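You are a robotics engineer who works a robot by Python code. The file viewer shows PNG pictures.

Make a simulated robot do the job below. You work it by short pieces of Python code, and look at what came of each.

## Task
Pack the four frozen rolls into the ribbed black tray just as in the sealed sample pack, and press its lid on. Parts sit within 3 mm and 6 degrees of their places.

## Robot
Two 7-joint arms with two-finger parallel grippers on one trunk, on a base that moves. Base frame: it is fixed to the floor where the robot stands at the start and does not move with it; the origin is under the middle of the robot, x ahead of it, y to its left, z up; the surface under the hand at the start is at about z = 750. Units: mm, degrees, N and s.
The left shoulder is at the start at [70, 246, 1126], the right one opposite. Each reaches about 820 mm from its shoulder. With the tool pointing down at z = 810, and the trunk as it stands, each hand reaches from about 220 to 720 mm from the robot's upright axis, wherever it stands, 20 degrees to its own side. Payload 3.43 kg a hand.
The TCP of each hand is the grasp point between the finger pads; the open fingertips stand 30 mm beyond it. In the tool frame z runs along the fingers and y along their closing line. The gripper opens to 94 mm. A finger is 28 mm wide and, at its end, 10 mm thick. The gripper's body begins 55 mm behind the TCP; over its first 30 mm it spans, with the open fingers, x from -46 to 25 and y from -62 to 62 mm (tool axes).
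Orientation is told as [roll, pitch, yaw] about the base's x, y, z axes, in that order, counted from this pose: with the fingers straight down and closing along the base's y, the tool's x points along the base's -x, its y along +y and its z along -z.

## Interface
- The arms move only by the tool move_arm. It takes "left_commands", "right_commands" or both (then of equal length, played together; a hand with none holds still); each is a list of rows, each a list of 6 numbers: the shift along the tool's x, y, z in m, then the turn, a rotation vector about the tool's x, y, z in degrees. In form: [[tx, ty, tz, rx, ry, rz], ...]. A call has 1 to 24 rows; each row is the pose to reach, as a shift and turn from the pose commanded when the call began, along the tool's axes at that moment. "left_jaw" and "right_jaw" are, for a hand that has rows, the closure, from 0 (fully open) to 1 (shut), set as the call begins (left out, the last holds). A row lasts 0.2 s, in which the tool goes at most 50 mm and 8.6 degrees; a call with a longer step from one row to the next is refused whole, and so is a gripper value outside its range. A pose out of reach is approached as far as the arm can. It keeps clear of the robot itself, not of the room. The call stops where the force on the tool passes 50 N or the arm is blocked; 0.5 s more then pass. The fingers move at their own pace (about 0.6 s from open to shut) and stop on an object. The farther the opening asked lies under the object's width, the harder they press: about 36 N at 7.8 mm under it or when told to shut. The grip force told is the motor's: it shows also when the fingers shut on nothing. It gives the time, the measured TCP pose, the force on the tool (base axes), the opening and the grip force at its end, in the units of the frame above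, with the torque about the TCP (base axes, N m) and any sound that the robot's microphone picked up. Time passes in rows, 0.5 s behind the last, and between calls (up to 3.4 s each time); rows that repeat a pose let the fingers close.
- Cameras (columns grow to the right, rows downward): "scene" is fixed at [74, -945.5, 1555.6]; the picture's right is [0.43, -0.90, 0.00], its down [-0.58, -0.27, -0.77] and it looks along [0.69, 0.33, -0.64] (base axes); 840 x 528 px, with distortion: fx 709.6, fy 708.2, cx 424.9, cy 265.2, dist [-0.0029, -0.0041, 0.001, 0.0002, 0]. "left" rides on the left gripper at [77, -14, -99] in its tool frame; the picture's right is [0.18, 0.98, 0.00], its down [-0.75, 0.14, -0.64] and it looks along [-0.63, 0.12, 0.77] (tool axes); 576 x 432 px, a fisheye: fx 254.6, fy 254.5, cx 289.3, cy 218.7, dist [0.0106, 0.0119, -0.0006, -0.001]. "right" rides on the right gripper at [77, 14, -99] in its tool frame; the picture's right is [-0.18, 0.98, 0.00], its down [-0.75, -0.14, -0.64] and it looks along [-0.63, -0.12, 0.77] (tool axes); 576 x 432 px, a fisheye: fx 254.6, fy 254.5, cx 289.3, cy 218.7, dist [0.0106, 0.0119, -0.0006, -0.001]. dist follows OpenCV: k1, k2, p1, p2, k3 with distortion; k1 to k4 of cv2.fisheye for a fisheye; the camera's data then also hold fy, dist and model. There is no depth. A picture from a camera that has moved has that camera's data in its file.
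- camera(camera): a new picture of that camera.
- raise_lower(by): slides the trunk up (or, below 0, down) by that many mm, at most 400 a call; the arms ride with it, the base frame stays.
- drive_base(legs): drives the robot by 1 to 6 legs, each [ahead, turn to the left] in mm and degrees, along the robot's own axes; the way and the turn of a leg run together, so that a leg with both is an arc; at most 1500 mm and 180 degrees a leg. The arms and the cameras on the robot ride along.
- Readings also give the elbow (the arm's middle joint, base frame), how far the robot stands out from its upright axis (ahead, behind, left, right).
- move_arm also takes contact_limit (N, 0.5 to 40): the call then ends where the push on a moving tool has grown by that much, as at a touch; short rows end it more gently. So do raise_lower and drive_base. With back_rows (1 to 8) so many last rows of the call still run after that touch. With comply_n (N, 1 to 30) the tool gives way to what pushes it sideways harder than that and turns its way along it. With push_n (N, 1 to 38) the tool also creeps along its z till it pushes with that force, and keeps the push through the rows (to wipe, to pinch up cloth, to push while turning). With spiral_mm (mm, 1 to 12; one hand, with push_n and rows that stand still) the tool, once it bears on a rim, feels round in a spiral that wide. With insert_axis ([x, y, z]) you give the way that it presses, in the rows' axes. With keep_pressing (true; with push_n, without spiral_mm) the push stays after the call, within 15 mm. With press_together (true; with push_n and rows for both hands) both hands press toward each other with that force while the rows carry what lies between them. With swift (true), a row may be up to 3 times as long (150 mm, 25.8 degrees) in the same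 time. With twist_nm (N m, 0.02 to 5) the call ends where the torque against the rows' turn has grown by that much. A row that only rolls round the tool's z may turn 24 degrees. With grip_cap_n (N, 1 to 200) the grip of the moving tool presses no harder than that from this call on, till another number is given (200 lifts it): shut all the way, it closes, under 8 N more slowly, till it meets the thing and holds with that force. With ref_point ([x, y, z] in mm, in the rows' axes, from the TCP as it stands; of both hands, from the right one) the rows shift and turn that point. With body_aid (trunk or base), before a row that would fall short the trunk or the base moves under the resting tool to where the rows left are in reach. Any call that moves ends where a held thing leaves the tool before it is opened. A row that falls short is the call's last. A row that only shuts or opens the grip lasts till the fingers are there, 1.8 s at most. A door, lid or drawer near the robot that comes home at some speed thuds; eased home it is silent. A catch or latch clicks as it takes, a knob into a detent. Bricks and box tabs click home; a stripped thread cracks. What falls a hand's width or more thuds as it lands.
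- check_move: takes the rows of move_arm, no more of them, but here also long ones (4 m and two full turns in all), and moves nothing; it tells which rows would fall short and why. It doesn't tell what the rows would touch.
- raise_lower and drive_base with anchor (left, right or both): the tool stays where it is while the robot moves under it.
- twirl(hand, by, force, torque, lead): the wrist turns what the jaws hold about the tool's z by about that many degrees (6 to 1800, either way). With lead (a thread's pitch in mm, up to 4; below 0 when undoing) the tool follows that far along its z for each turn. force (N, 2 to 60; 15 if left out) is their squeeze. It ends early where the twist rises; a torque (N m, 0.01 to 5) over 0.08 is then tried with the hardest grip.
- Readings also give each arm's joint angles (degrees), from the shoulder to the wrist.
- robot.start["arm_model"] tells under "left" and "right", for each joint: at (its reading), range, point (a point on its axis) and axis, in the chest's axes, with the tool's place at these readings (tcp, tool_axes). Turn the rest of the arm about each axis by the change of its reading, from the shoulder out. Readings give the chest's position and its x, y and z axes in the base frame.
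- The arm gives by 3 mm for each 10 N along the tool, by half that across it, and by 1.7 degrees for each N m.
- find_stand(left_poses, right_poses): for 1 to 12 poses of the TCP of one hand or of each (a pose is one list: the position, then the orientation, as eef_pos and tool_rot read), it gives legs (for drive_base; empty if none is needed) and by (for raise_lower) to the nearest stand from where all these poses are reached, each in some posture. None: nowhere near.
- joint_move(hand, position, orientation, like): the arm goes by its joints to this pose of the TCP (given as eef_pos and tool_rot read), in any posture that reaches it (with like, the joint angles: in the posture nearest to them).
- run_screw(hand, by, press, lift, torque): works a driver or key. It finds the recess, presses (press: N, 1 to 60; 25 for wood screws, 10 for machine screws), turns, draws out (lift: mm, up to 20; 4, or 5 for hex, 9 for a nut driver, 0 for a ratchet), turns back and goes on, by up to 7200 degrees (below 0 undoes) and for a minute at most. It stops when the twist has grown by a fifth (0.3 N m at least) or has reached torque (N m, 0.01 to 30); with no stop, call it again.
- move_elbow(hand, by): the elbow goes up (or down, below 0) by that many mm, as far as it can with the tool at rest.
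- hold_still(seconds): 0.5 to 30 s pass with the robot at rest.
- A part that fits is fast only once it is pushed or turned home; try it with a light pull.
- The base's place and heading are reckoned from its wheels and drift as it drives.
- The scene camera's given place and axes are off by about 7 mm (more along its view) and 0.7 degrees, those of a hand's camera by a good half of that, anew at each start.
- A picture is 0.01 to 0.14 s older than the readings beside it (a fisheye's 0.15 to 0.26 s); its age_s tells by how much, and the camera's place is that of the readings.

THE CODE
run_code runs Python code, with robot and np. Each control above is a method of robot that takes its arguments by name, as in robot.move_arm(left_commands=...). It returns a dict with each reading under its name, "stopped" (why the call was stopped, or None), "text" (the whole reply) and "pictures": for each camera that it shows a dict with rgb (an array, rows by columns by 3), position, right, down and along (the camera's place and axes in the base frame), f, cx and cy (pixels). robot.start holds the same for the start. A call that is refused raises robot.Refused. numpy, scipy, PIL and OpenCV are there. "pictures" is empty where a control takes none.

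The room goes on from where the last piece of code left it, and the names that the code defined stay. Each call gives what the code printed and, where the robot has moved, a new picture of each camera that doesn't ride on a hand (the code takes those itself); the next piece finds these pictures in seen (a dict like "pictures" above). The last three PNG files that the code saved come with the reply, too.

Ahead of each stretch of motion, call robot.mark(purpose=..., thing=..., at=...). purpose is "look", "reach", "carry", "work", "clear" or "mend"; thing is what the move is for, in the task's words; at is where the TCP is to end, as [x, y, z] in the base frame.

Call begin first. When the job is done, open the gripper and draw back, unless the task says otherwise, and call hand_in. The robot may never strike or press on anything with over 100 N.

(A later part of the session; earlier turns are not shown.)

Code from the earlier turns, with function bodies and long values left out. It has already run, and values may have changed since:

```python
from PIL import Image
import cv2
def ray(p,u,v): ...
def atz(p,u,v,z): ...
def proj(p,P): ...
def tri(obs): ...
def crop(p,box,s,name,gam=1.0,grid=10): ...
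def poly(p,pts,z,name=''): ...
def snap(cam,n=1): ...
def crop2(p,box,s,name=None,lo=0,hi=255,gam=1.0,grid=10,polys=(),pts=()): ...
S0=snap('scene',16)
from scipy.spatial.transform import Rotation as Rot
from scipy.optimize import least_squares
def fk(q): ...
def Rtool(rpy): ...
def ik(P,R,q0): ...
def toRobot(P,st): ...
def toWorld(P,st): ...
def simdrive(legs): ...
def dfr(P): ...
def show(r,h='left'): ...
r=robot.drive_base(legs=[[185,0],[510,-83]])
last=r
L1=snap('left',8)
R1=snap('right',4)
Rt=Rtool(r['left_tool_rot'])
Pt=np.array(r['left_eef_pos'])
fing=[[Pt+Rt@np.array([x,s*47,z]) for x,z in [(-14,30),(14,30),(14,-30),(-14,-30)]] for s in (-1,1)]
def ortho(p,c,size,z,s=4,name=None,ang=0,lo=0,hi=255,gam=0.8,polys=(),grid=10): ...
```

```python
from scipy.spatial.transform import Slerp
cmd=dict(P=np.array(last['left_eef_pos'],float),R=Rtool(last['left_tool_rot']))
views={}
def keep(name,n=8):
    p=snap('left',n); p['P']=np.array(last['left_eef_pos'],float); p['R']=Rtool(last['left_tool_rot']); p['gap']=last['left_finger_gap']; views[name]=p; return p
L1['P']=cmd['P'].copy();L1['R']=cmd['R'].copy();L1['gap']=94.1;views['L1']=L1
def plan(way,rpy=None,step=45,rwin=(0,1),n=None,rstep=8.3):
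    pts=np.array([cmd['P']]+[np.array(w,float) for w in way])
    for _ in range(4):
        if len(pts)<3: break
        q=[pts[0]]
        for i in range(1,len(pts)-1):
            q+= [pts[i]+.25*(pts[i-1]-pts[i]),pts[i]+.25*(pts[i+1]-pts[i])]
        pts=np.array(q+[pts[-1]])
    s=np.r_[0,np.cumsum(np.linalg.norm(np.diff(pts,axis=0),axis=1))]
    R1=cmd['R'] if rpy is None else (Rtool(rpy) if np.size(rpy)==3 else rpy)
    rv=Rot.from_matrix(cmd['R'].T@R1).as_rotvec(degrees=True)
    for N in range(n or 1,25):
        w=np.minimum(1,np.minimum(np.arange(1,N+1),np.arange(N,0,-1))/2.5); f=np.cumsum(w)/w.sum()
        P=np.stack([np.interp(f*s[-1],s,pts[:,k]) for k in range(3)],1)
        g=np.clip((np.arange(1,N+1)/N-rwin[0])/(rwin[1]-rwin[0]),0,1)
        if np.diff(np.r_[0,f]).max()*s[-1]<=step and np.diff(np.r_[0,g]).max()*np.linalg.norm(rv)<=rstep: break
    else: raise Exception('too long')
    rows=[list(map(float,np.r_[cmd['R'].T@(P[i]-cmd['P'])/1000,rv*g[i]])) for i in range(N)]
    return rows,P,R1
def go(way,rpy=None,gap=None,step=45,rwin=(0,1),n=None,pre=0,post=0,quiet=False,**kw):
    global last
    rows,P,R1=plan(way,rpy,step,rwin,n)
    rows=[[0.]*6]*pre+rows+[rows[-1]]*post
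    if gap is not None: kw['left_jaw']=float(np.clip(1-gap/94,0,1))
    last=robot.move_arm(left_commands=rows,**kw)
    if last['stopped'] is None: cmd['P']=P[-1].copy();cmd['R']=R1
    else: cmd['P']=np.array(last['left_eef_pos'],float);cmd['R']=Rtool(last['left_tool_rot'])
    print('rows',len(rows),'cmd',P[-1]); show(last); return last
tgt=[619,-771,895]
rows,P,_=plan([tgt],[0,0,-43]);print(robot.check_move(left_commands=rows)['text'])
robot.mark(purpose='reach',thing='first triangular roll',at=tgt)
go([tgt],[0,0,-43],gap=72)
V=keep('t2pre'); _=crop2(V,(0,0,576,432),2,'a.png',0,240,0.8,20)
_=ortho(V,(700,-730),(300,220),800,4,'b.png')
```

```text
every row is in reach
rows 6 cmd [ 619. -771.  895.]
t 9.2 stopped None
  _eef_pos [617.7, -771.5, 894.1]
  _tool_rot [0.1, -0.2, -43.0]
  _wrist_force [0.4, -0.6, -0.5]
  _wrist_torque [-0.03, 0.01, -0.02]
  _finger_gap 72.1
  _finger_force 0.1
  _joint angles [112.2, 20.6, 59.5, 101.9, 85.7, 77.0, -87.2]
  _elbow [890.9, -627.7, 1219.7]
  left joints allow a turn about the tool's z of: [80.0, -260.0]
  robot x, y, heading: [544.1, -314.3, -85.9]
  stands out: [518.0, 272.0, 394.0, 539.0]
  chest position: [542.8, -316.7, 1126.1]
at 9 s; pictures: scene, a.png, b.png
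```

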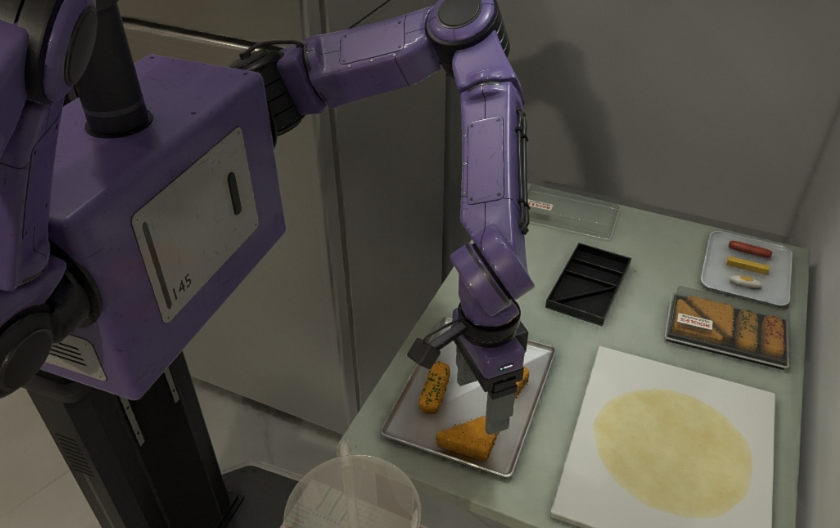

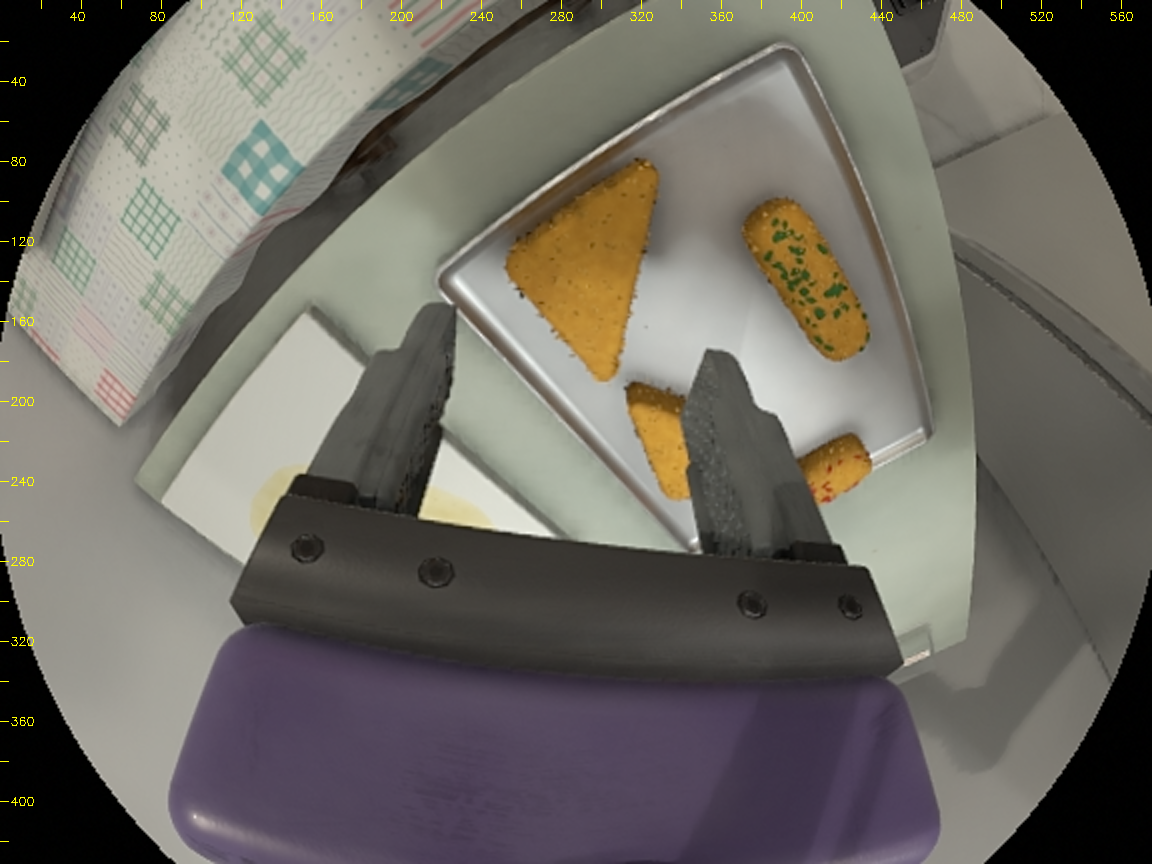

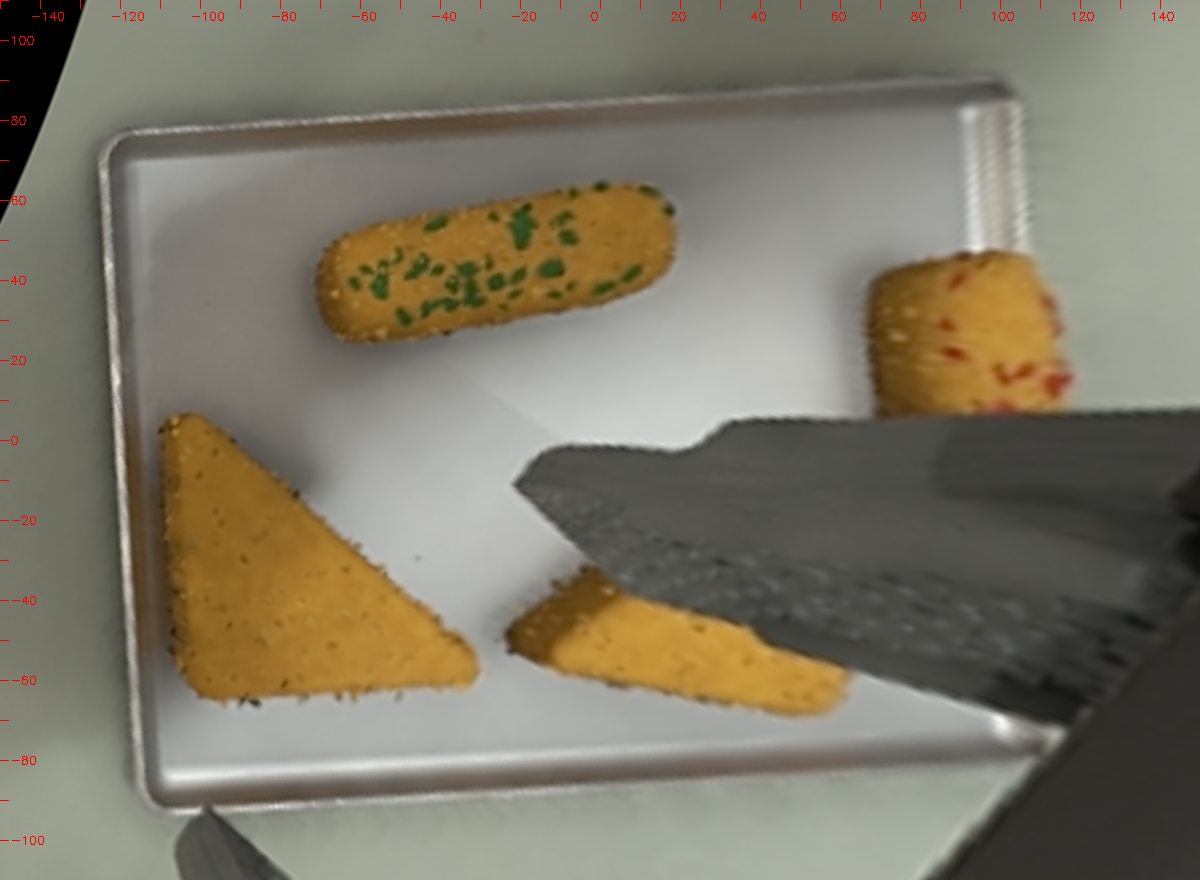

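```python
def patch(p,c,half,s=3):
    n=int(2*half*s)
    a,b=np.meshgrid((np.arange(n)-n/2+.5)/s,(np.arange(n)-n/2+.5)/s)
    P=np.stack([c[0]+a,c[1]+b,np.full_like(a,c[2])],-1).reshape(-1,3)
    uv=proj(p,P).reshape(n,n,2).astype(np.float32)
    f=cv2.remap(p['f32'],uv[...,0],uv[...,1],cv2.INTER_CUBIC)
    f=np.log(np.maximum(f,0)+10)
    return cv2.GaussianBlur(f,(0,0),0.7*s)-cv2.GaussianBlur(f,(0,0),3*s)
def match(pa,pb,c,half=7,sr=10,s=3):
    A=patch(pa,c,half+sr,s)[sr*s:-sr*s,sr*s:-sr*s];B=patch(pb,c,half+sr,s)
    m=cv2.matchTemplate(B,np.ascontiguousarray(A),cv2.TM_CCOEFF_NORMED)
    j,i=np.unravel_index(m[1:-1,1:-1].argmax(),m[1:-1,1:-1].shape);j+=1;i+=1
    dx=(m[j,i-1]-m[j,i+1])/(2*(m[j,i-1]+m[j,i+1]-2*m[j,i]));dy=(m[j-1,i]-m[j+1,i])/(2*(m[j-1,i]+m[j+1,i]-2*m[j,i]))
    d=np.array([(i+dx)/s-sr,(j+dy)/s-sr,0])
    return proj(pa,c)[0],proj(pb,np.array(c)+d)[0],m[j,i]
tracks={}
for n,(u,v,z) in dict(g1=(397,89.5,802),g2=(367,87,802),g3=(384,95,802),g4=(398.5,98.5,802),speck=(358,137.5,777),sNL=(327,37,784),sFL=(480,102,784),sNR=(294,165.5,784),red1=(450.5,137,800),board=(264,197,790),cl1=(209,61,750),cl2=(235,94,750),cl3=(221,168,750),cl4=(200,138,750),cl5=(216,224,750)).items():
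    c=atz(L1,u,v,z)
    for it in range(2):
        a,b,q=match(L1,V,c,half=14 if n.startswith('cl') else 7); X,res=tri([(L1,*a),(V,*b)]); c=atz(L1,u,v,X[2])
    print(n,X,round(res[0]*2,2),round(q,2),b)
    if q>0.6: tracks[n]={'L1':a,'t2pre':b}
A=crop2(L1,(180,135,240,205),9,None,20,200);B=crop2(L1,(340,160,400,230),9,None,20,200)
C=crop2(V,(195,135,255,205),9,None,20,200);D=crop2(V,(325,160,385,230),9,None,20,200)
Image.fromarray(np.vstack([np.hstack([A,B]),np.hstack([C,D])])).save('a.png')
A=ortho(L1,(625,-765),(110,110),798,6);B=ortho(V,(625,-765),(110,110),798,6)
Image.fromarray(np.hstack([A,B])).save('b.png')
```

```text
g1 [ 671.3 -680.7  813.3] 1.3 0.9 [416.7 145.1]
g2 [ 636.7 -691.5  811.6] 2.02 0.86 [390.7 114.5]
g3 [ 658.4 -692.9  814.3] 1.5 0.88 [399.6 139.2]
g4 [ 677.  -690.   814.3] 1.09 0.87 [409.4 155.8]
speck [ 643.9 -750.7  817.9] 5.39 0.91 [328.7 154.8]
sNL [ 579.2 -650.5  787. ] 2.26 0.94 [395.4  23.5]
sFL [ 805.7 -641.8  796.1] 1.24 0.9 [463.8 217.1]
sNR [ 576.7 -790.   862.4] 3.45 0.84 [219.7 140.9]
red1 [ 772.  -706.3  813.7] 1.6 0.9 [417.7 232. ]
board [ 563.1 -926.9  737.1] 5.7 0.81 [154.6 155.3]
code13:14: RuntimeWarning: invalid value encountered in scalar divide
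  dx=(m[j,i-1]-m[j,i+1])/(2*(m[j,i-1]+m[j,i+1]-2*m[j,i]));dy=(m[j-1,i]-m[j+1,i])/(2*(m[j-1,i]+m[j+1,i]-2*m[j,i]))
cl1 [nan nan nan] nan 1.0 [nan nan]
cl2 [ 484.8 -755.7  742.1] 4.55 0.17 [224.6  -2.2]
cl3 [ 470.7 -915.1  688.5] 1.02 0.92 [130.4  82.3]
cl4 [ 430.7 -851.3  709.9] 0.14 0.86 [134.8  25.1]
cl5 [  478.9 -1040.9   710. ] 7.05 0.71 [ 82.7 150.9]
at 9 s; pictures: a.png, b.png
```

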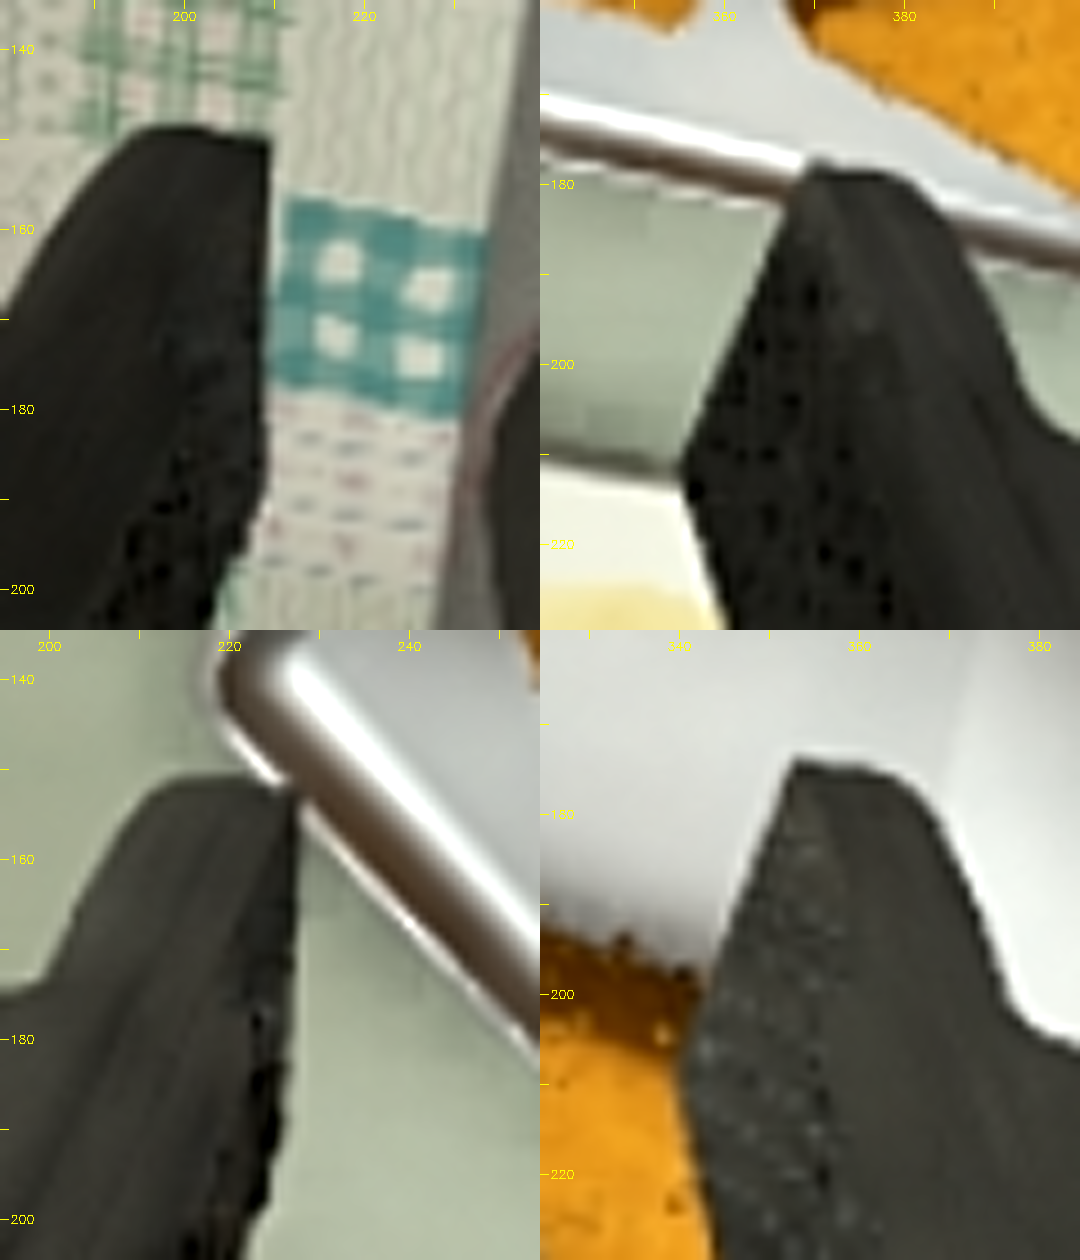

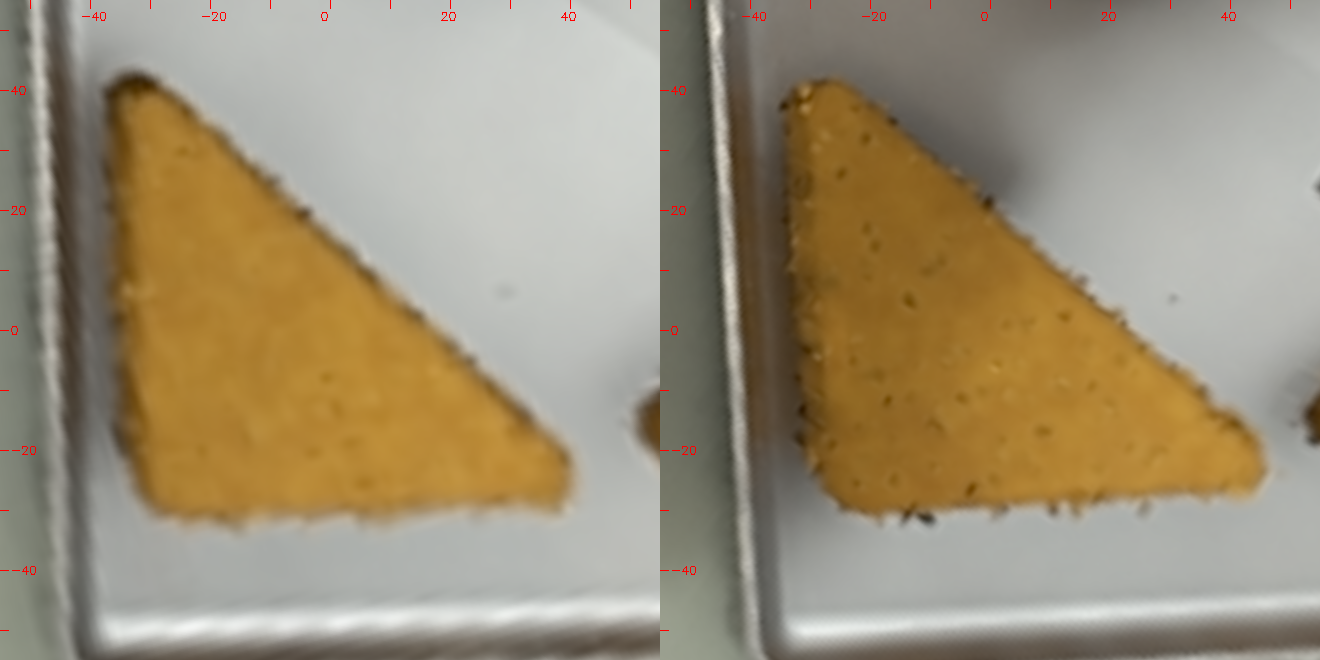

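```python
S1=snap('scene',6); S1['P']=V['P'];S1['R']=V['R'];S1['gap']=V['gap']
R2=snap('right',12)
def fingpolys(p,w=12):
    return [[p['P']+p['R']@np.array([x,s*(p['gap']/2+t),30]) for x,t in [(-w,0),(w,0),(w,10),(-w,10)]] for s in (-1,1)]
_=crop2(S1,(440,350,540,450),10,'a.png',0,200,0.8,polys=fingpolys(S1))
_=crop2(R2,(480,100,576,230),9,'b.png',0,220,0.8)
_=crop2(V,(205,10,480,280),4,'c.png',0,220,0.8)
```

```text
at 9 s; pictures: a.png, b.png, c.png
```

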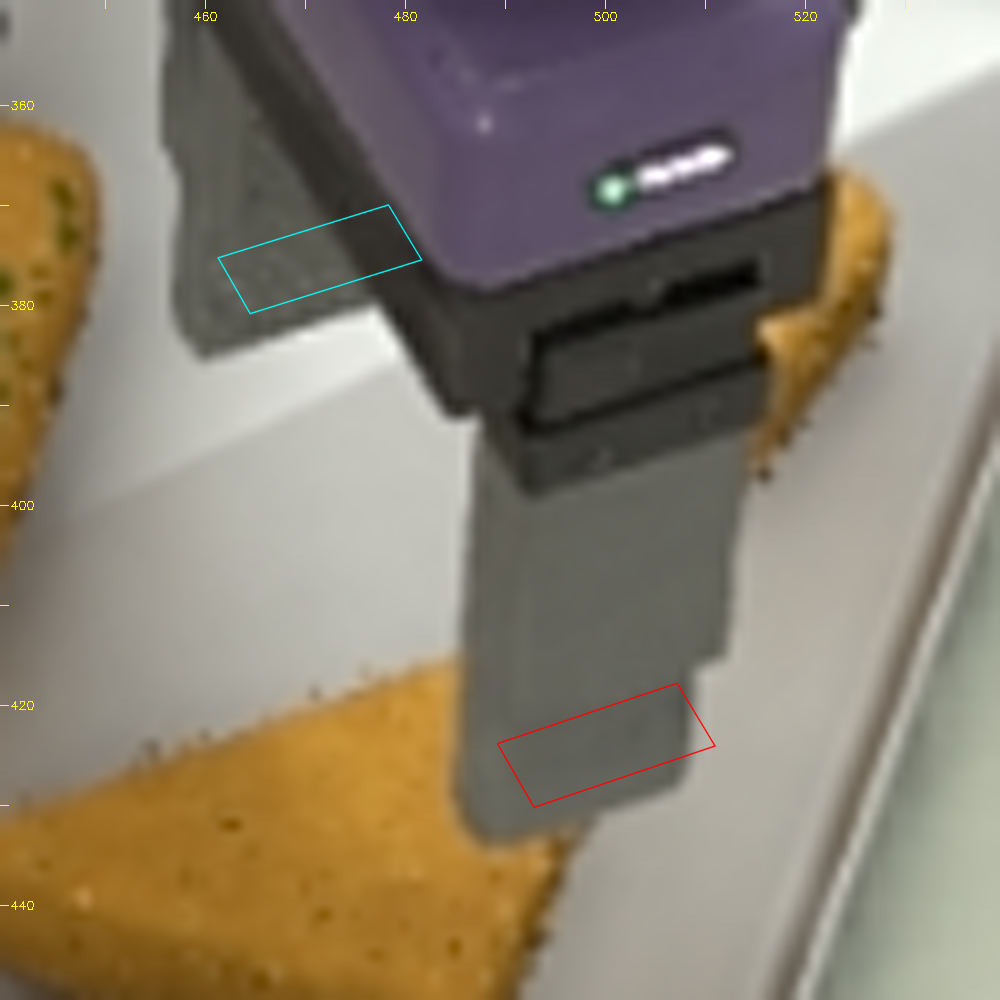

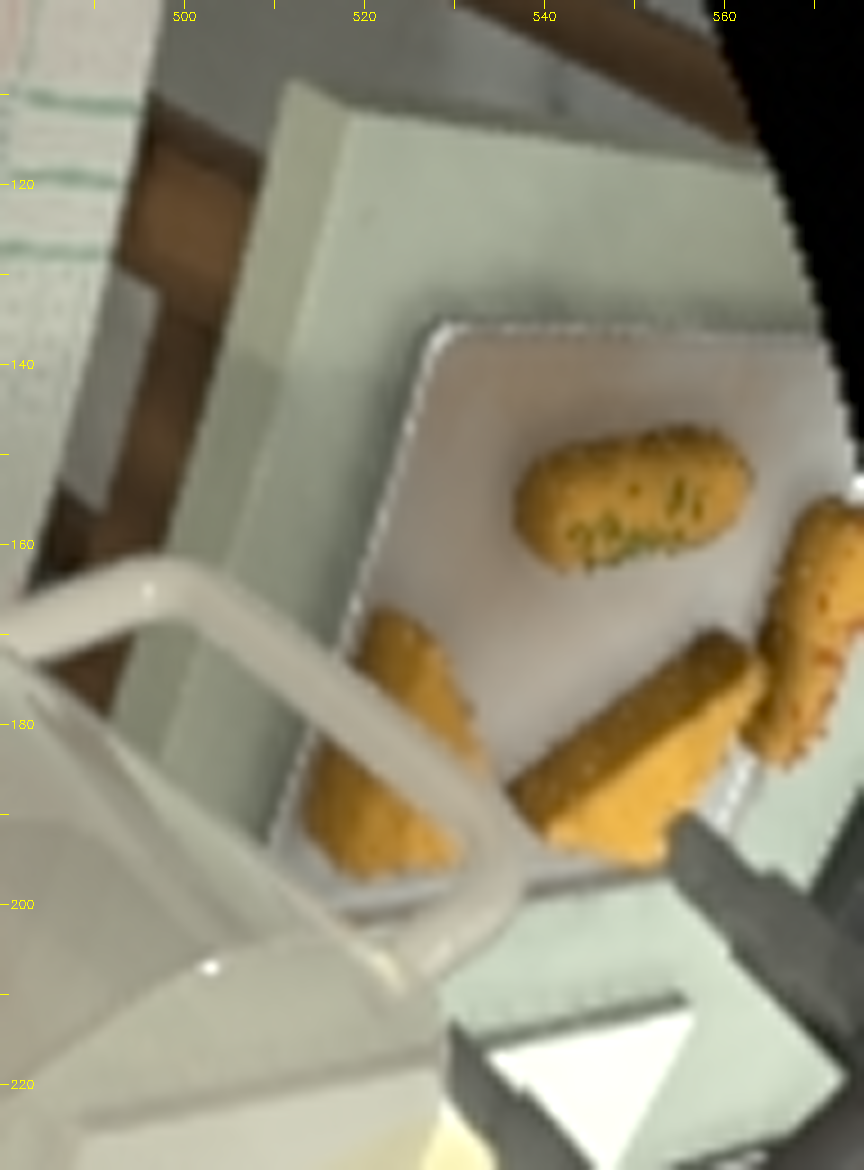

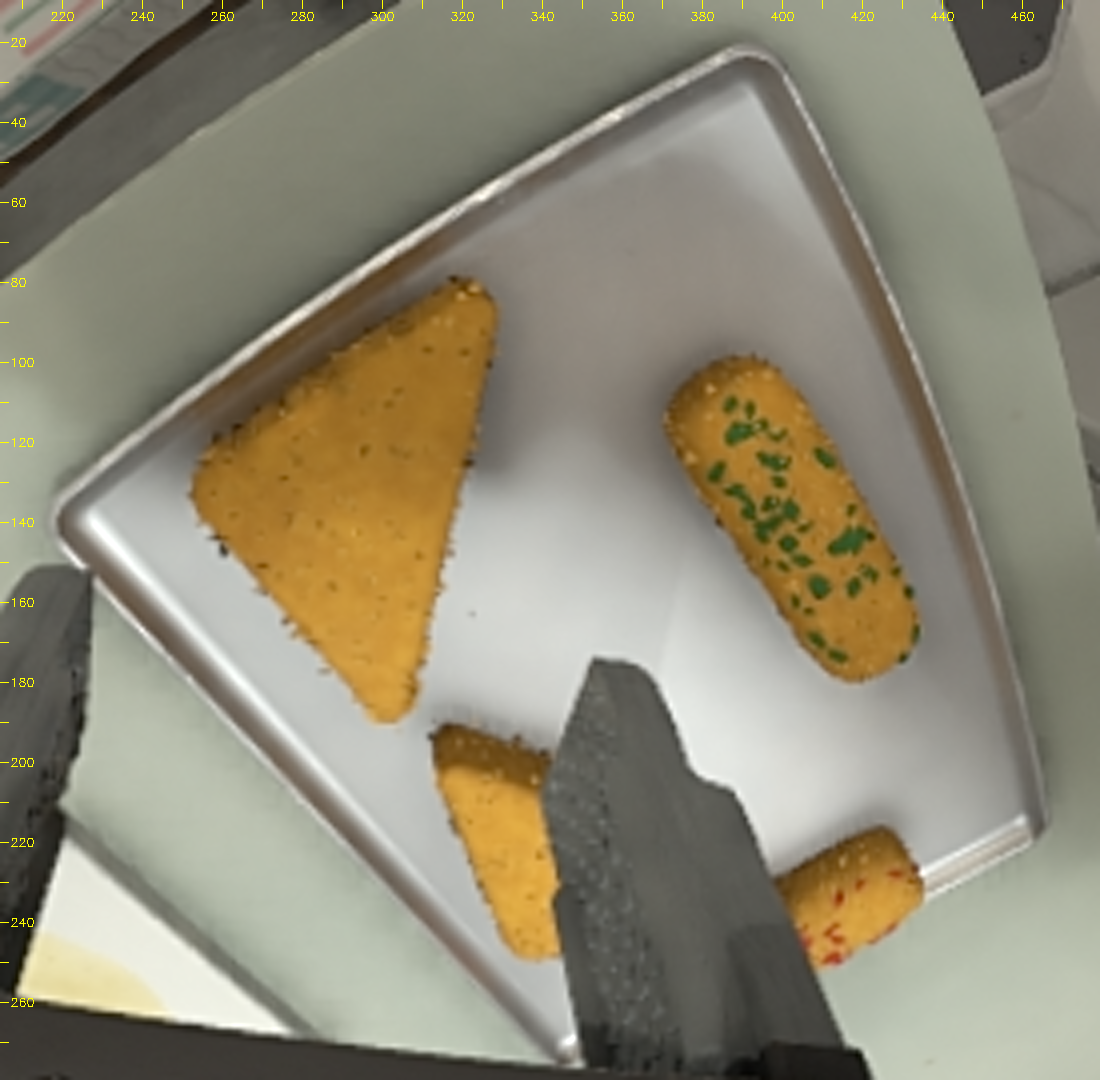

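```python
for k in ('speck','sNR','sFL','board','cl1','cl2','cl3','cl4','cl5'): tracks.pop(k,None)
tracks['g1'].update(S=(430.5,378.7),R=(554.5,154.5))
tracks['g2'].update(S=(428.3,400)); tracks['g4'].update(S=(439,377.8))
tracks['speck']={'L1':(358,137.5),'t2pre':(322.4,162.7)}
tracks['board']={'L1':(263.7,196.5),'t2pre':(153,155.7),'R':(533.6,216.3),'S':(551,512.3)}
tracks['board2']={'L1':(426.5,227.5),'R':(557,212.3),'S':(599.3,346.2)}
tracks['sNL']={'L1':(326,37.3),'t2pre':(394,22.8),'R':(528.3,136.5),'S':(381,432.5)}
tracks['sNR']={'L1':(293.7,165.7),'t2pre':(218,139),'S':(509,475.5)}
tracks['trNLb']={'S':(544.8,306.8),'L1':(475,189.5)}
tracks['trNRb']={'S':(602,325.7),'L1':(446.6,227)}
tracks['trFL']={'S':(578.2,242.3),'L1':(520.9,217.3)}
tracks['trFR']={'S':(630.9,257.6),'L1':(494.3,247.9)}
tracks['label']={'S':(538.5,204.3),'L1':(561.2,194.3)}
tracks['t2s']={'S':(462.5,432),'t2pre':(295.3,122.2)}
fobs=[('L1',1,-1,(209.7,150.3)),('L1',1,1,(369.3,177.3)),('L1',-1,-1,(209.2,189)),('L1',-1,1,(355,212)),('t2pre',1,-1,(227.8,152.3)),('t2pre',1,1,(352.6,174)),('t2pre',-1,1,(339.4,209))]
sfobs=[('t2pre',1,1,(459.8,385.6)),('t2pre',1,-1,(484.7,429))]
def adj(p,d,Rf=np.eye(3),e=np.zeros(6)):
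    q=dict(p);M=Rot.from_rotvec(Rf@d[3:]+e[3:],degrees=True).as_matrix()
    q['position']=np.array(p['position'])+Rf@d[:3]+e[:3]
    for k in ('right','down','along'): q[k]=M@np.array(p[k])
    return q
def BA(verbose=True):
    global CAL
    vn=[v for v in views if any(v in t for t in tracks.values())]; pn=list(tracks)
    raw=dict(views);raw['S']=S0;raw['R']=R2
    X0=np.array([tri([(raw[v],*uv) for v,uv in tracks[n].items()])[0] for n in pn])
    def cams(x):
        c={v:adj(views[v],x[:6],views[v]['R'],x[19+6*i:25+6*i]) for i,v in enumerate(vn)}
        c['S']=adj(S0,x[6:12]);c['R']=adj(R2,x[12:18]);return c
    k=19+6*len(vn)
    def f(x,det=False):
        c=cams(x);X=x[k:].reshape(-1,3);o={}
        for i,n in enumerate(pn):
            for v,uv in tracks[n].items(): o[n,v]=(proj(c[v],X[i])[0]-uv)/0.5
        for j,(v,sx,sy,uv) in enumerate(fobs):
            p=views[v];o['f',j]=(proj(adj(p,x[:6],p['R']),p['P']+p['R']@np.array([sx*(12+x[18]),sy*p['gap']/2,30]))[0]-uv)/0.8
        for j,(v,sx,sy,uv) in enumerate(sfobs):
            p=views[v];o['sf',j]=(proj(c['S'],p['P']+p['R']@np.array([sx*(12+x[18]),sy*p['gap']/2,30]))[0]-uv)/0.6
        if det: return o
        pri=np.r_[x[:6]/[2.5,2.5,2.5,.3,.3,.3],x[6:12]/[15,15,7,.5,.5,1.2],x[12:18]/[3,3,3,.3,.3,.3],x[18]/2,x[19:k]/np.tile([.3,.3,.3,.08,.08,.08],len(vn))]
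        return np.r_[np.concatenate(list(o.values())),pri]
    s=least_squares(f,np.r_[np.zeros(k),X0.ravel()],loss='soft_l1',f_scale=2,x_scale='jac');x=s.x
    sd=np.sqrt(np.diag(np.linalg.inv(s.jac.T@s.jac)))
    CAL=dict(m=x[:6],cams=cams(x),X=dict(zip(pn,x[k:].reshape(-1,3))),w=12+x[18])
    with np.printoptions(precision=2):
        print('mount',x[:6],sd[:6]);print('scene',x[6:12],'right',x[12:18],'w',12+x[18])
    if verbose:
        for i,n in enumerate(pn): print(n,CAL['X'][n],sd[k+3*i:k+3*i+3])
    print('big',{k_:v for k_,v in f(x,True).items() if np.abs(v).max()>2})
def cv_(n):
    return CAL['cams'][n] if n in CAL['cams'] else adj(views[n],CAL['m'],views[n]['R'])
BA()
```

```text
mount [ 2.25 -0.6   2.23 -0.08 -0.14 -0.15] [0.66 0.61 0.61 0.19 0.21 0.2 ]
scene [ 0.12  2.08 -4.04 -0.25 -0.63 -0.08] right [-3.06 -0.53  8.42 -0.23 -0.2   0.12] w 13.180818732316226
g1 [ 672.2 -678.6  808.1] [1.3 0.8 1.9]
g2 [ 637.1 -690.1  807.1] [1.1 0.7 2. ]
g3 [ 659.4 -691.1  808.8] [1.5 0.7 2.6]
g4 [ 678.2 -688.1  808.9] [1.5 0.7 2.1]
sNL [ 577.3 -650.2  785.7] [0.7 0.8 1.6]
red1 [ 775.5 -704.1  807.5] [3. 1. 3.]
speck [ 658.7 -760.   785.7] [2.4 1.1 4.7]
board [ 560.6 -887.4  787.6] [0.9 1.1 1.7]
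board2 [ 848.7 -871.2  794.3] [3.2 1.6 2.7]
sNR [ 587.8 -825.   786.2] [0.8 0.8 1.7]
trNLb [ 903.8 -770.6  787.3] [4.4 1.4 3.5]
trNRb [ 902.1 -863.   786.1] [4.  1.8 3.1]
trFL [1064.5 -776.7  806.5] [6.8 2.  4. ]
trFR [1060.7 -868.3  807.3] [6.2 2.4 3.6]
label [1124.3 -684.   820.9] [8.7 2.2 4.6]
t2s [ 603.3 -755.7  816.7] [0.9 0.6 1.9]
big {('red1', 'L1'): array([-0.3, -2.1]), ('board', 'L1'): array([3.8, 1.4]), ('board', 'R'): array([-85.1,  13. ]), ('board2', 'R'): array([ 1.2, -2.2]), ('f', 5): array([-0.8, -2. ]), ('f', 6): array([-0.7, -2.1])}
at 9 s; pictures: none, as the robot has not moved
```

```python
tracks['board'].pop('R'); tracks.pop('t2s')
BA()
ims=[ortho(cv_(n),(625,-765),(110,110),805,4.5) for n in ('L1','t2pre','S')]
ims2=[ortho(cv_(n),(700,-780),(330,330),783,1.5) for n in ('L1','t2pre','S')]
Image.fromarray(np.vstack([np.hstack(ims),np.hstack(ims2)])).save('a.png')
_=crop2(S0,(425,400,515,470),12,'b.png',20,200)
```

```text
mount [ 2.14 -0.73  1.71 -0.1  -0.01 -0.19] [0.65 0.62 0.61 0.19 0.21 0.2 ]
scene [-4.57  1.3   1.92 -0.27 -0.6  -0.14] right [ 1.49 -1.37  2.27 -0.13 -0.36  0.19] w 13.228427507787076
g1 [ 673.7 -677.6  805.8] [1.3 0.8 1.9]
g2 [ 637.7 -689.4  805.6] [1.1 0.7 2.1]
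g3 [ 660.3 -690.5  807.3] [1.5 0.7 2.6]
g4 [ 679.2 -687.5  807.5] [1.5 0.8 2.2]
sNL [ 577.4 -649.1  784.2] [0.7 0.8 1.5]
red1 [ 777.2 -703.6  806.2] [3. 1. 3.]
speck [ 660.2 -760.3  782.7] [2.4 1.1 4.8]
board [ 560.3 -888.8  785.9] [0.9 1.1 1.7]
board2 [ 853.  -872.2  790.7] [3.2 1.6 2.6]
sNR [ 588.1 -825.5  784.4] [0.8 0.8 1.7]
trNLb [ 908.  -770.6  784.3] [4.4 1.4 3.5]
trNRb [ 906.4 -864.   783. ] [4.  1.8 3.1]
trFL [1071.1 -776.8  803.3] [6.9 2.  4.1]
trFR [1067.3 -869.5  804.1] [6.3 2.4 3.7]
label [1131.6 -683.1  817.9] [8.9 2.2 4.7]
big {('board', 'L1'): array([2.7, 2.1]), ('f', 5): array([-1. , -2.1]), ('f', 6): array([-0.9, -2. ])}
at 9 s; pictures: a.png, b.png
```

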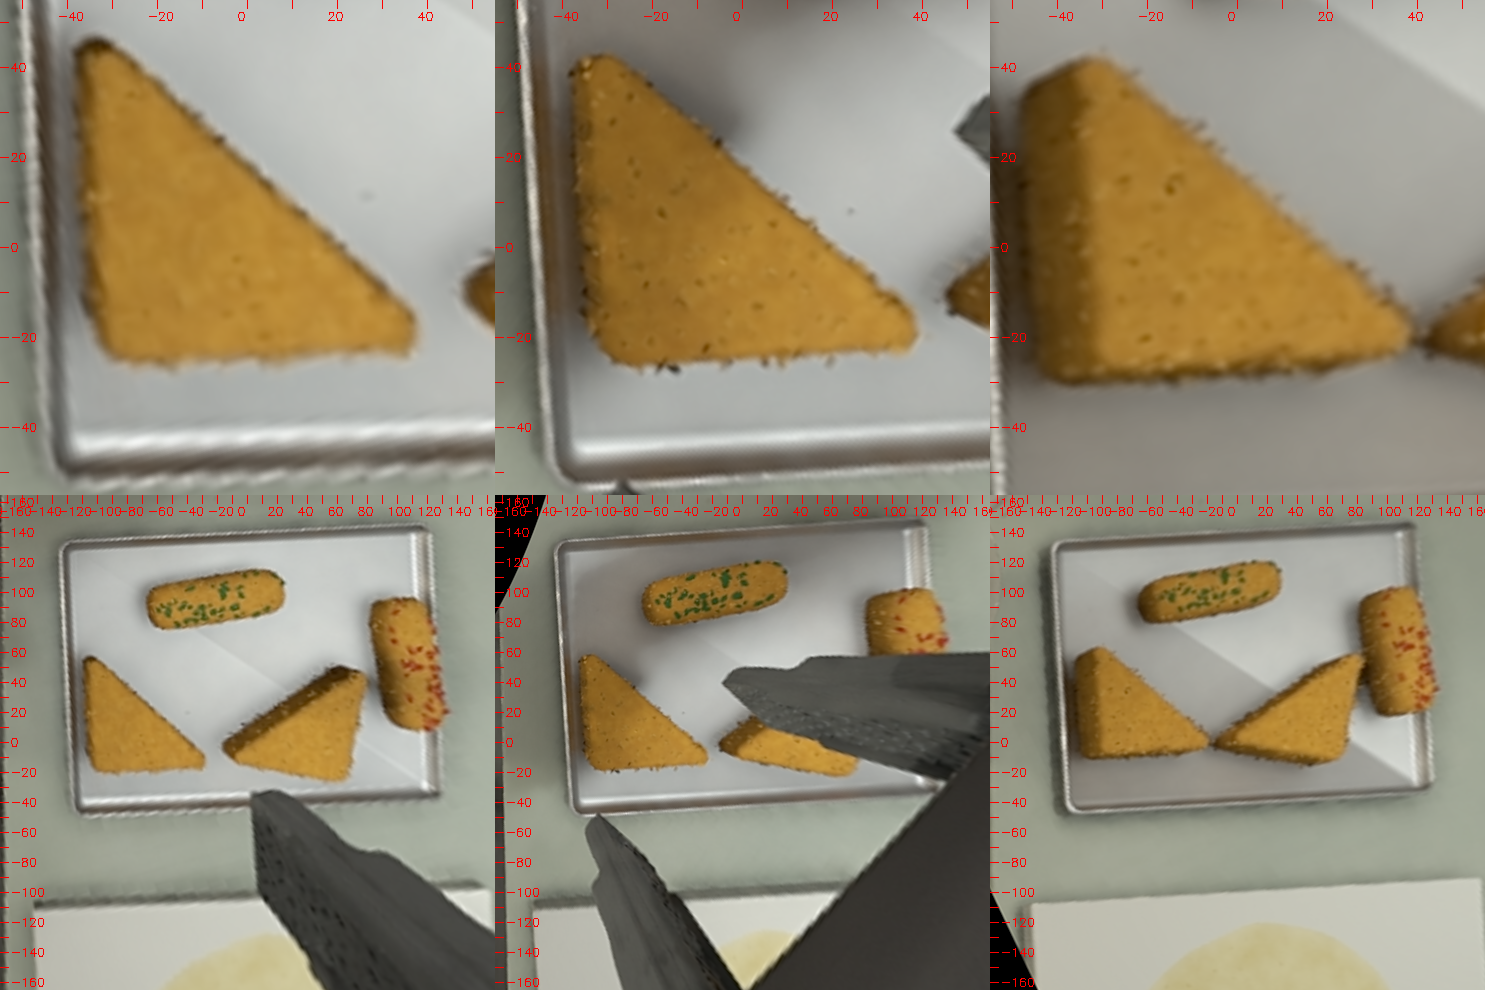

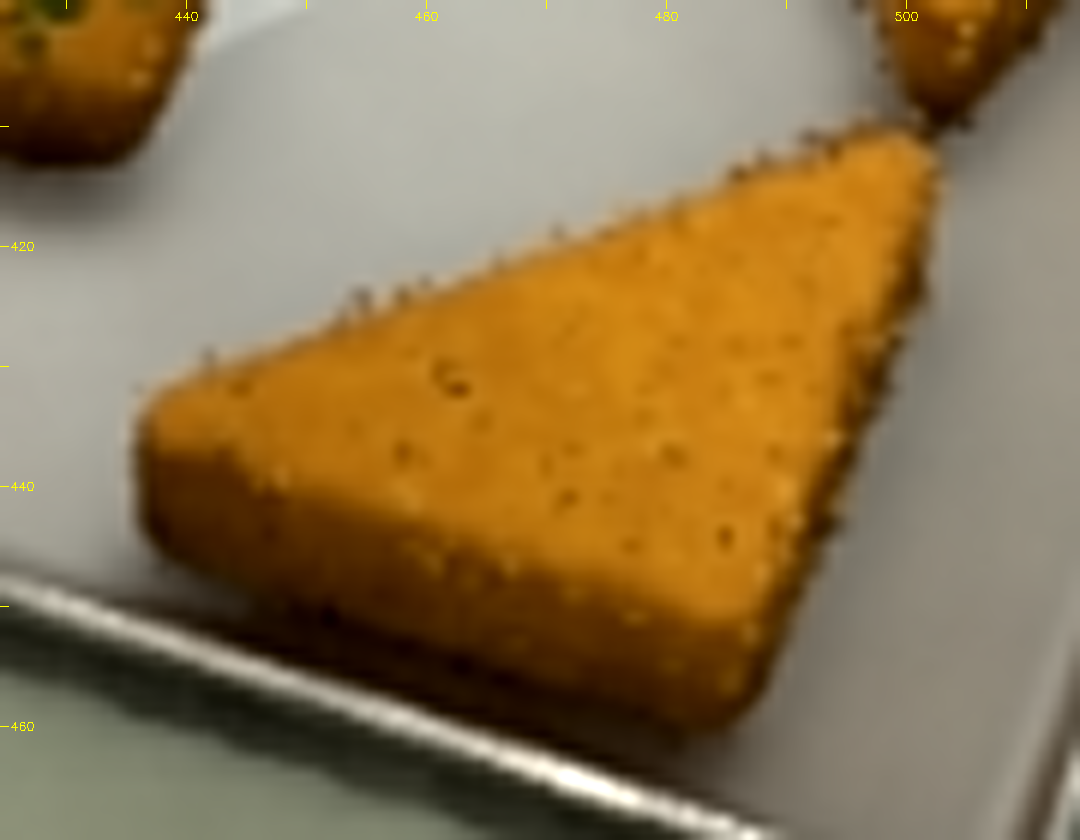

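```python
tgt=[612.6,-770.4,826.5]
robot.mark(purpose='reach',thing='first triangular roll',at=tgt)
go([[612.6,-770.4,860],tgt],[0,0,-41],step=25,rwin=(0,.6))
V=keep('t2open'); V['scene']=snap('scene',4)
_=crop2(V,(170,70,420,280),5,'a.png',0,220,0.8)
_=crop2(V['scene'],(420,370,530,480),9,'b.png',0,200,0.8)
```

```text
rows 4 cmd [ 612.6 -770.4  826.5]
t 10.4 stopped None
  _eef_pos [612.2, -772.0, 827.1]
  _tool_rot [0.2, -0.3, -41.3]
  _wrist_force [-0.3, -0.9, -0.6]
  _wrist_torque [-0.03, 0.03, 0.0]
  _finger_gap 72.1
  _finger_force 0.0
  _joint angles [104.3, 17.1, 56.5, 98.3, 81.4, 70.5, -80.7]
  _elbow [875.4, -643.6, 1180.1]
  left joints allow a turn about the tool's z of: [90.0, -330.0]
  robot x, y, heading: [544.1, -314.3, -85.9]
  stands out: [517.0, 272.0, 379.0, 539.0]
  chest position: [543.0, -316.8, 1126.1]
at 10 s; pictures: scene, a.png, b.png
```

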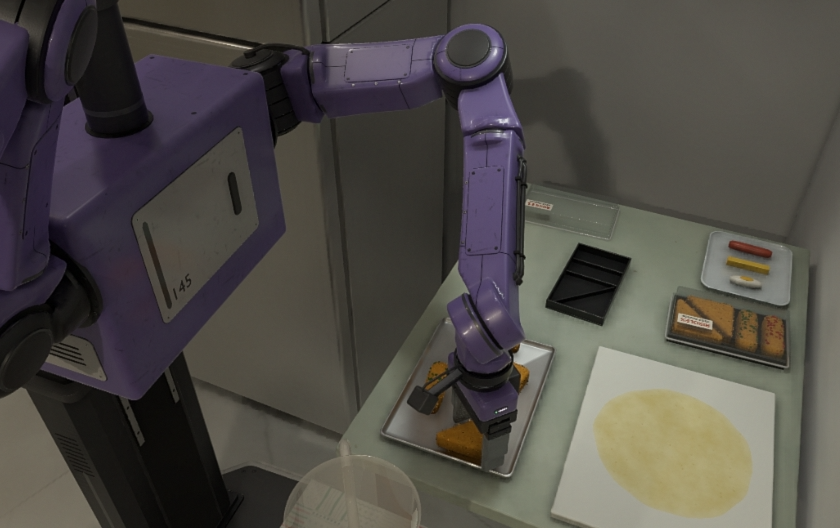

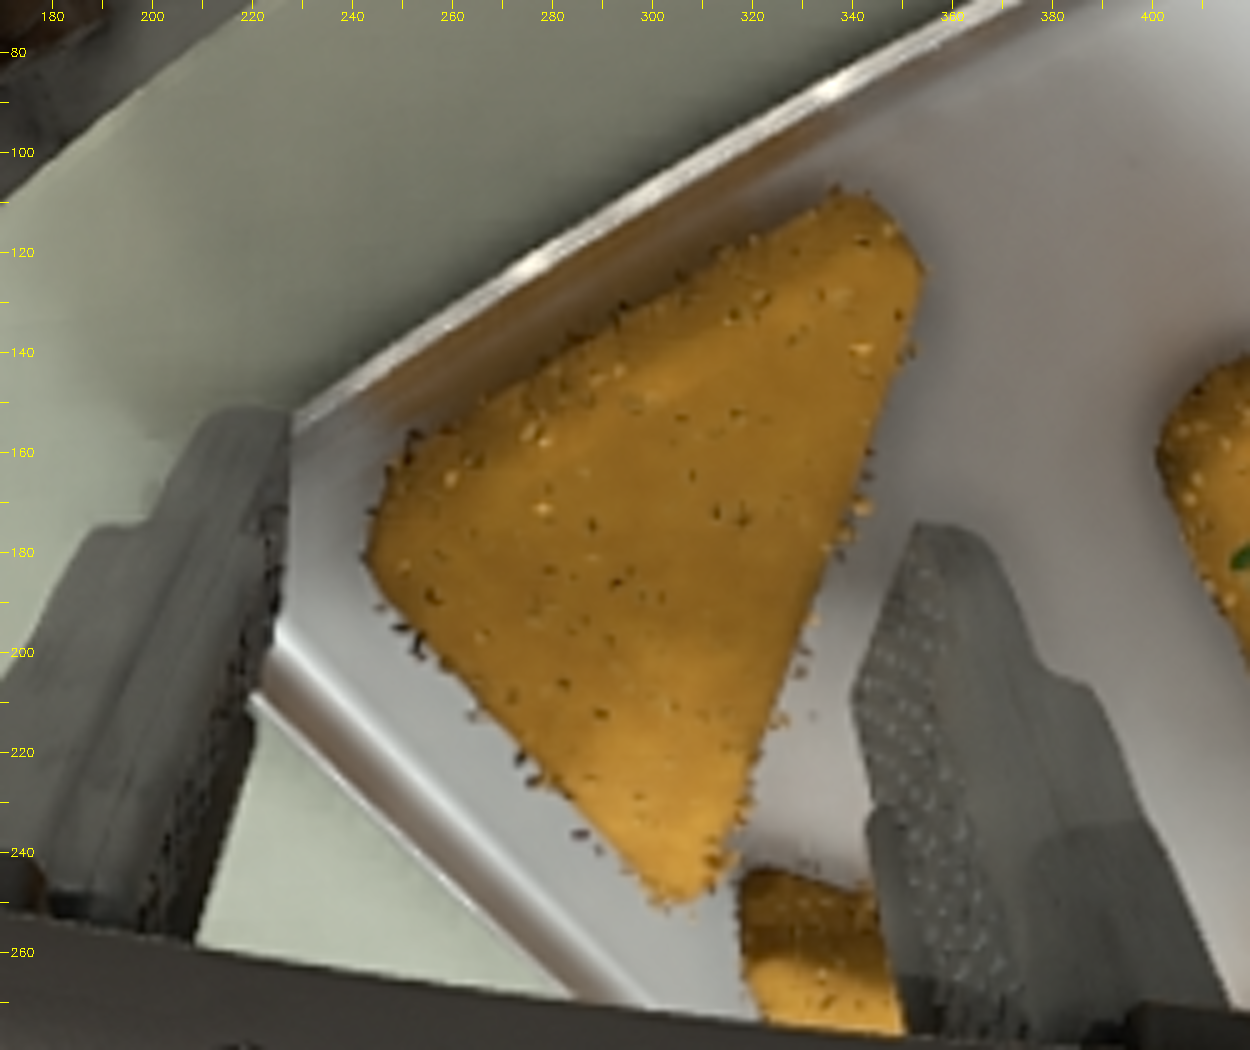

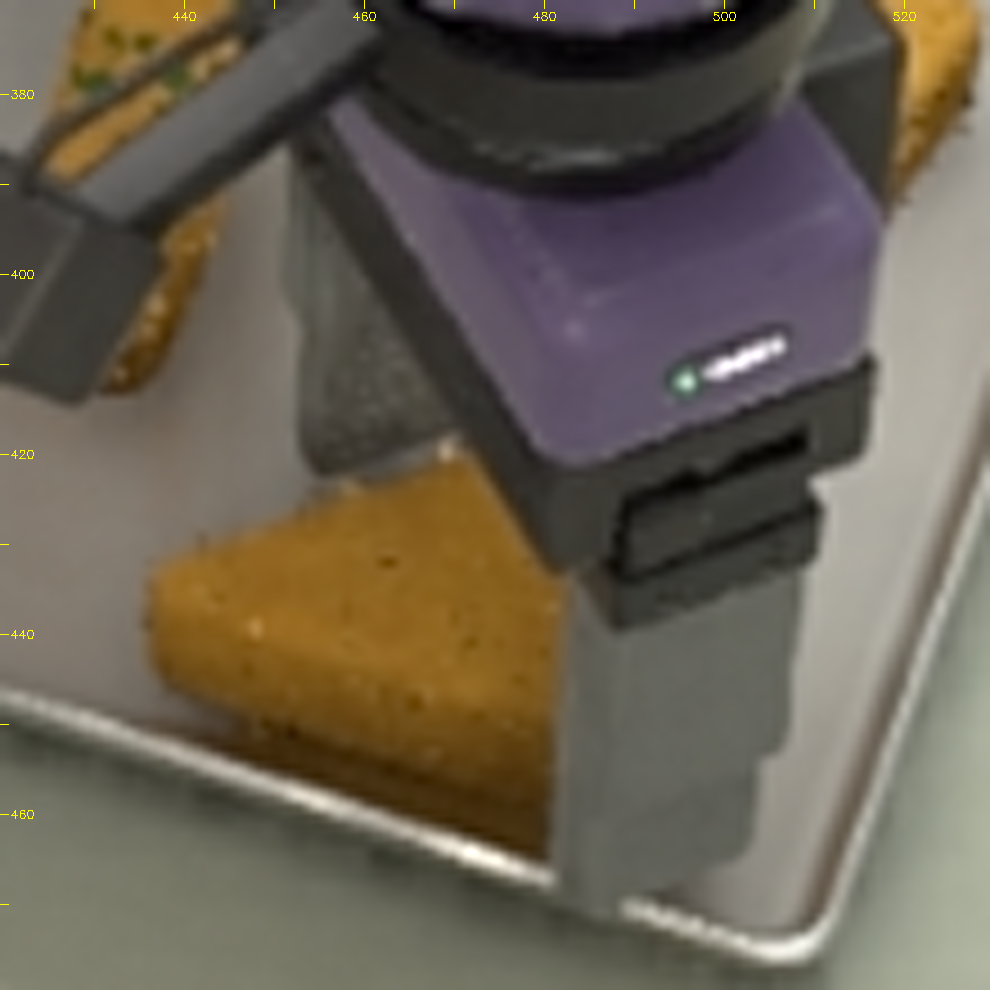

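```python
def addview(n,names,ref,half=7,sr=5,thr=.7):
    for k in names:
        c=atz(cv_(ref),*tracks[k][ref],CAL['X'][k][2])
        a,b,q=match(cv_(ref),cv_(n),c,half,sr)
        print(k,round(q,2),b,b-proj(cv_(n),c)[0])
        if q>thr: tracks[k][n]=b
addview('t2open',['g1','g2','g3','g4','sNL'],'t2pre')
sfobs+= [('t2open',1,1,(455.2,422.6)),('t2open',1,-1,(480.6,468))]
tracks['speck']['t2open']=(331.8,212.6)
tracks['t2a']={'S':(462.7,431.9),'t2open':(318,173.5)}
tracks['t2b']={'S':(484.9,444.3),'t2open':(256,189)}
tracks['t2c']={'S':(471.9,441),'t2open':(287.8,174.5)}
for k in ('t2a','t2b','t2c'):
    X,res=tri([(cv_(v),*uv) for v,uv in tracks[k].items()]);print(k,X,res,proj(cv_('t2pre'),X))
ims=[ortho(cv_(n),(625,-760),(90,90),805,5.5,lo=40,hi=200) for n in ('t2pre','t2open','S')]
Image.fromarray(np.hstack(ims)).save('a.png')
```

```text
g1 0.93 [453.2 201.7] [-3.5 -3.1]
g2 0.92 [430.2 165.1] [-3.6 -3.9]
g3 0.92 [435.4 195.2] [-3.7 -4. ]
g4 0.83 [442.7 213.4] [-3.6 -4.1]
sNL 0.92 [446.   38.7] [-2.4 -1.9]
t2a [ 610.3 -751.7  803.6] [np.float64(0.6931063094056313), np.float64(0.6931063094056591)] [[304.2 121.3]]
t2b [ 601.1 -785.3  806.9] [np.float64(1.7251690096920471), np.float64(1.72516900969203)] [[260.7 135.4]]
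t2c [ 604.3 -767.1  800.6] [np.float64(0.7840860514420971), np.float64(0.7840860514421771)] [[282.9 123.8]]
at 10 s; pictures: a.png
```

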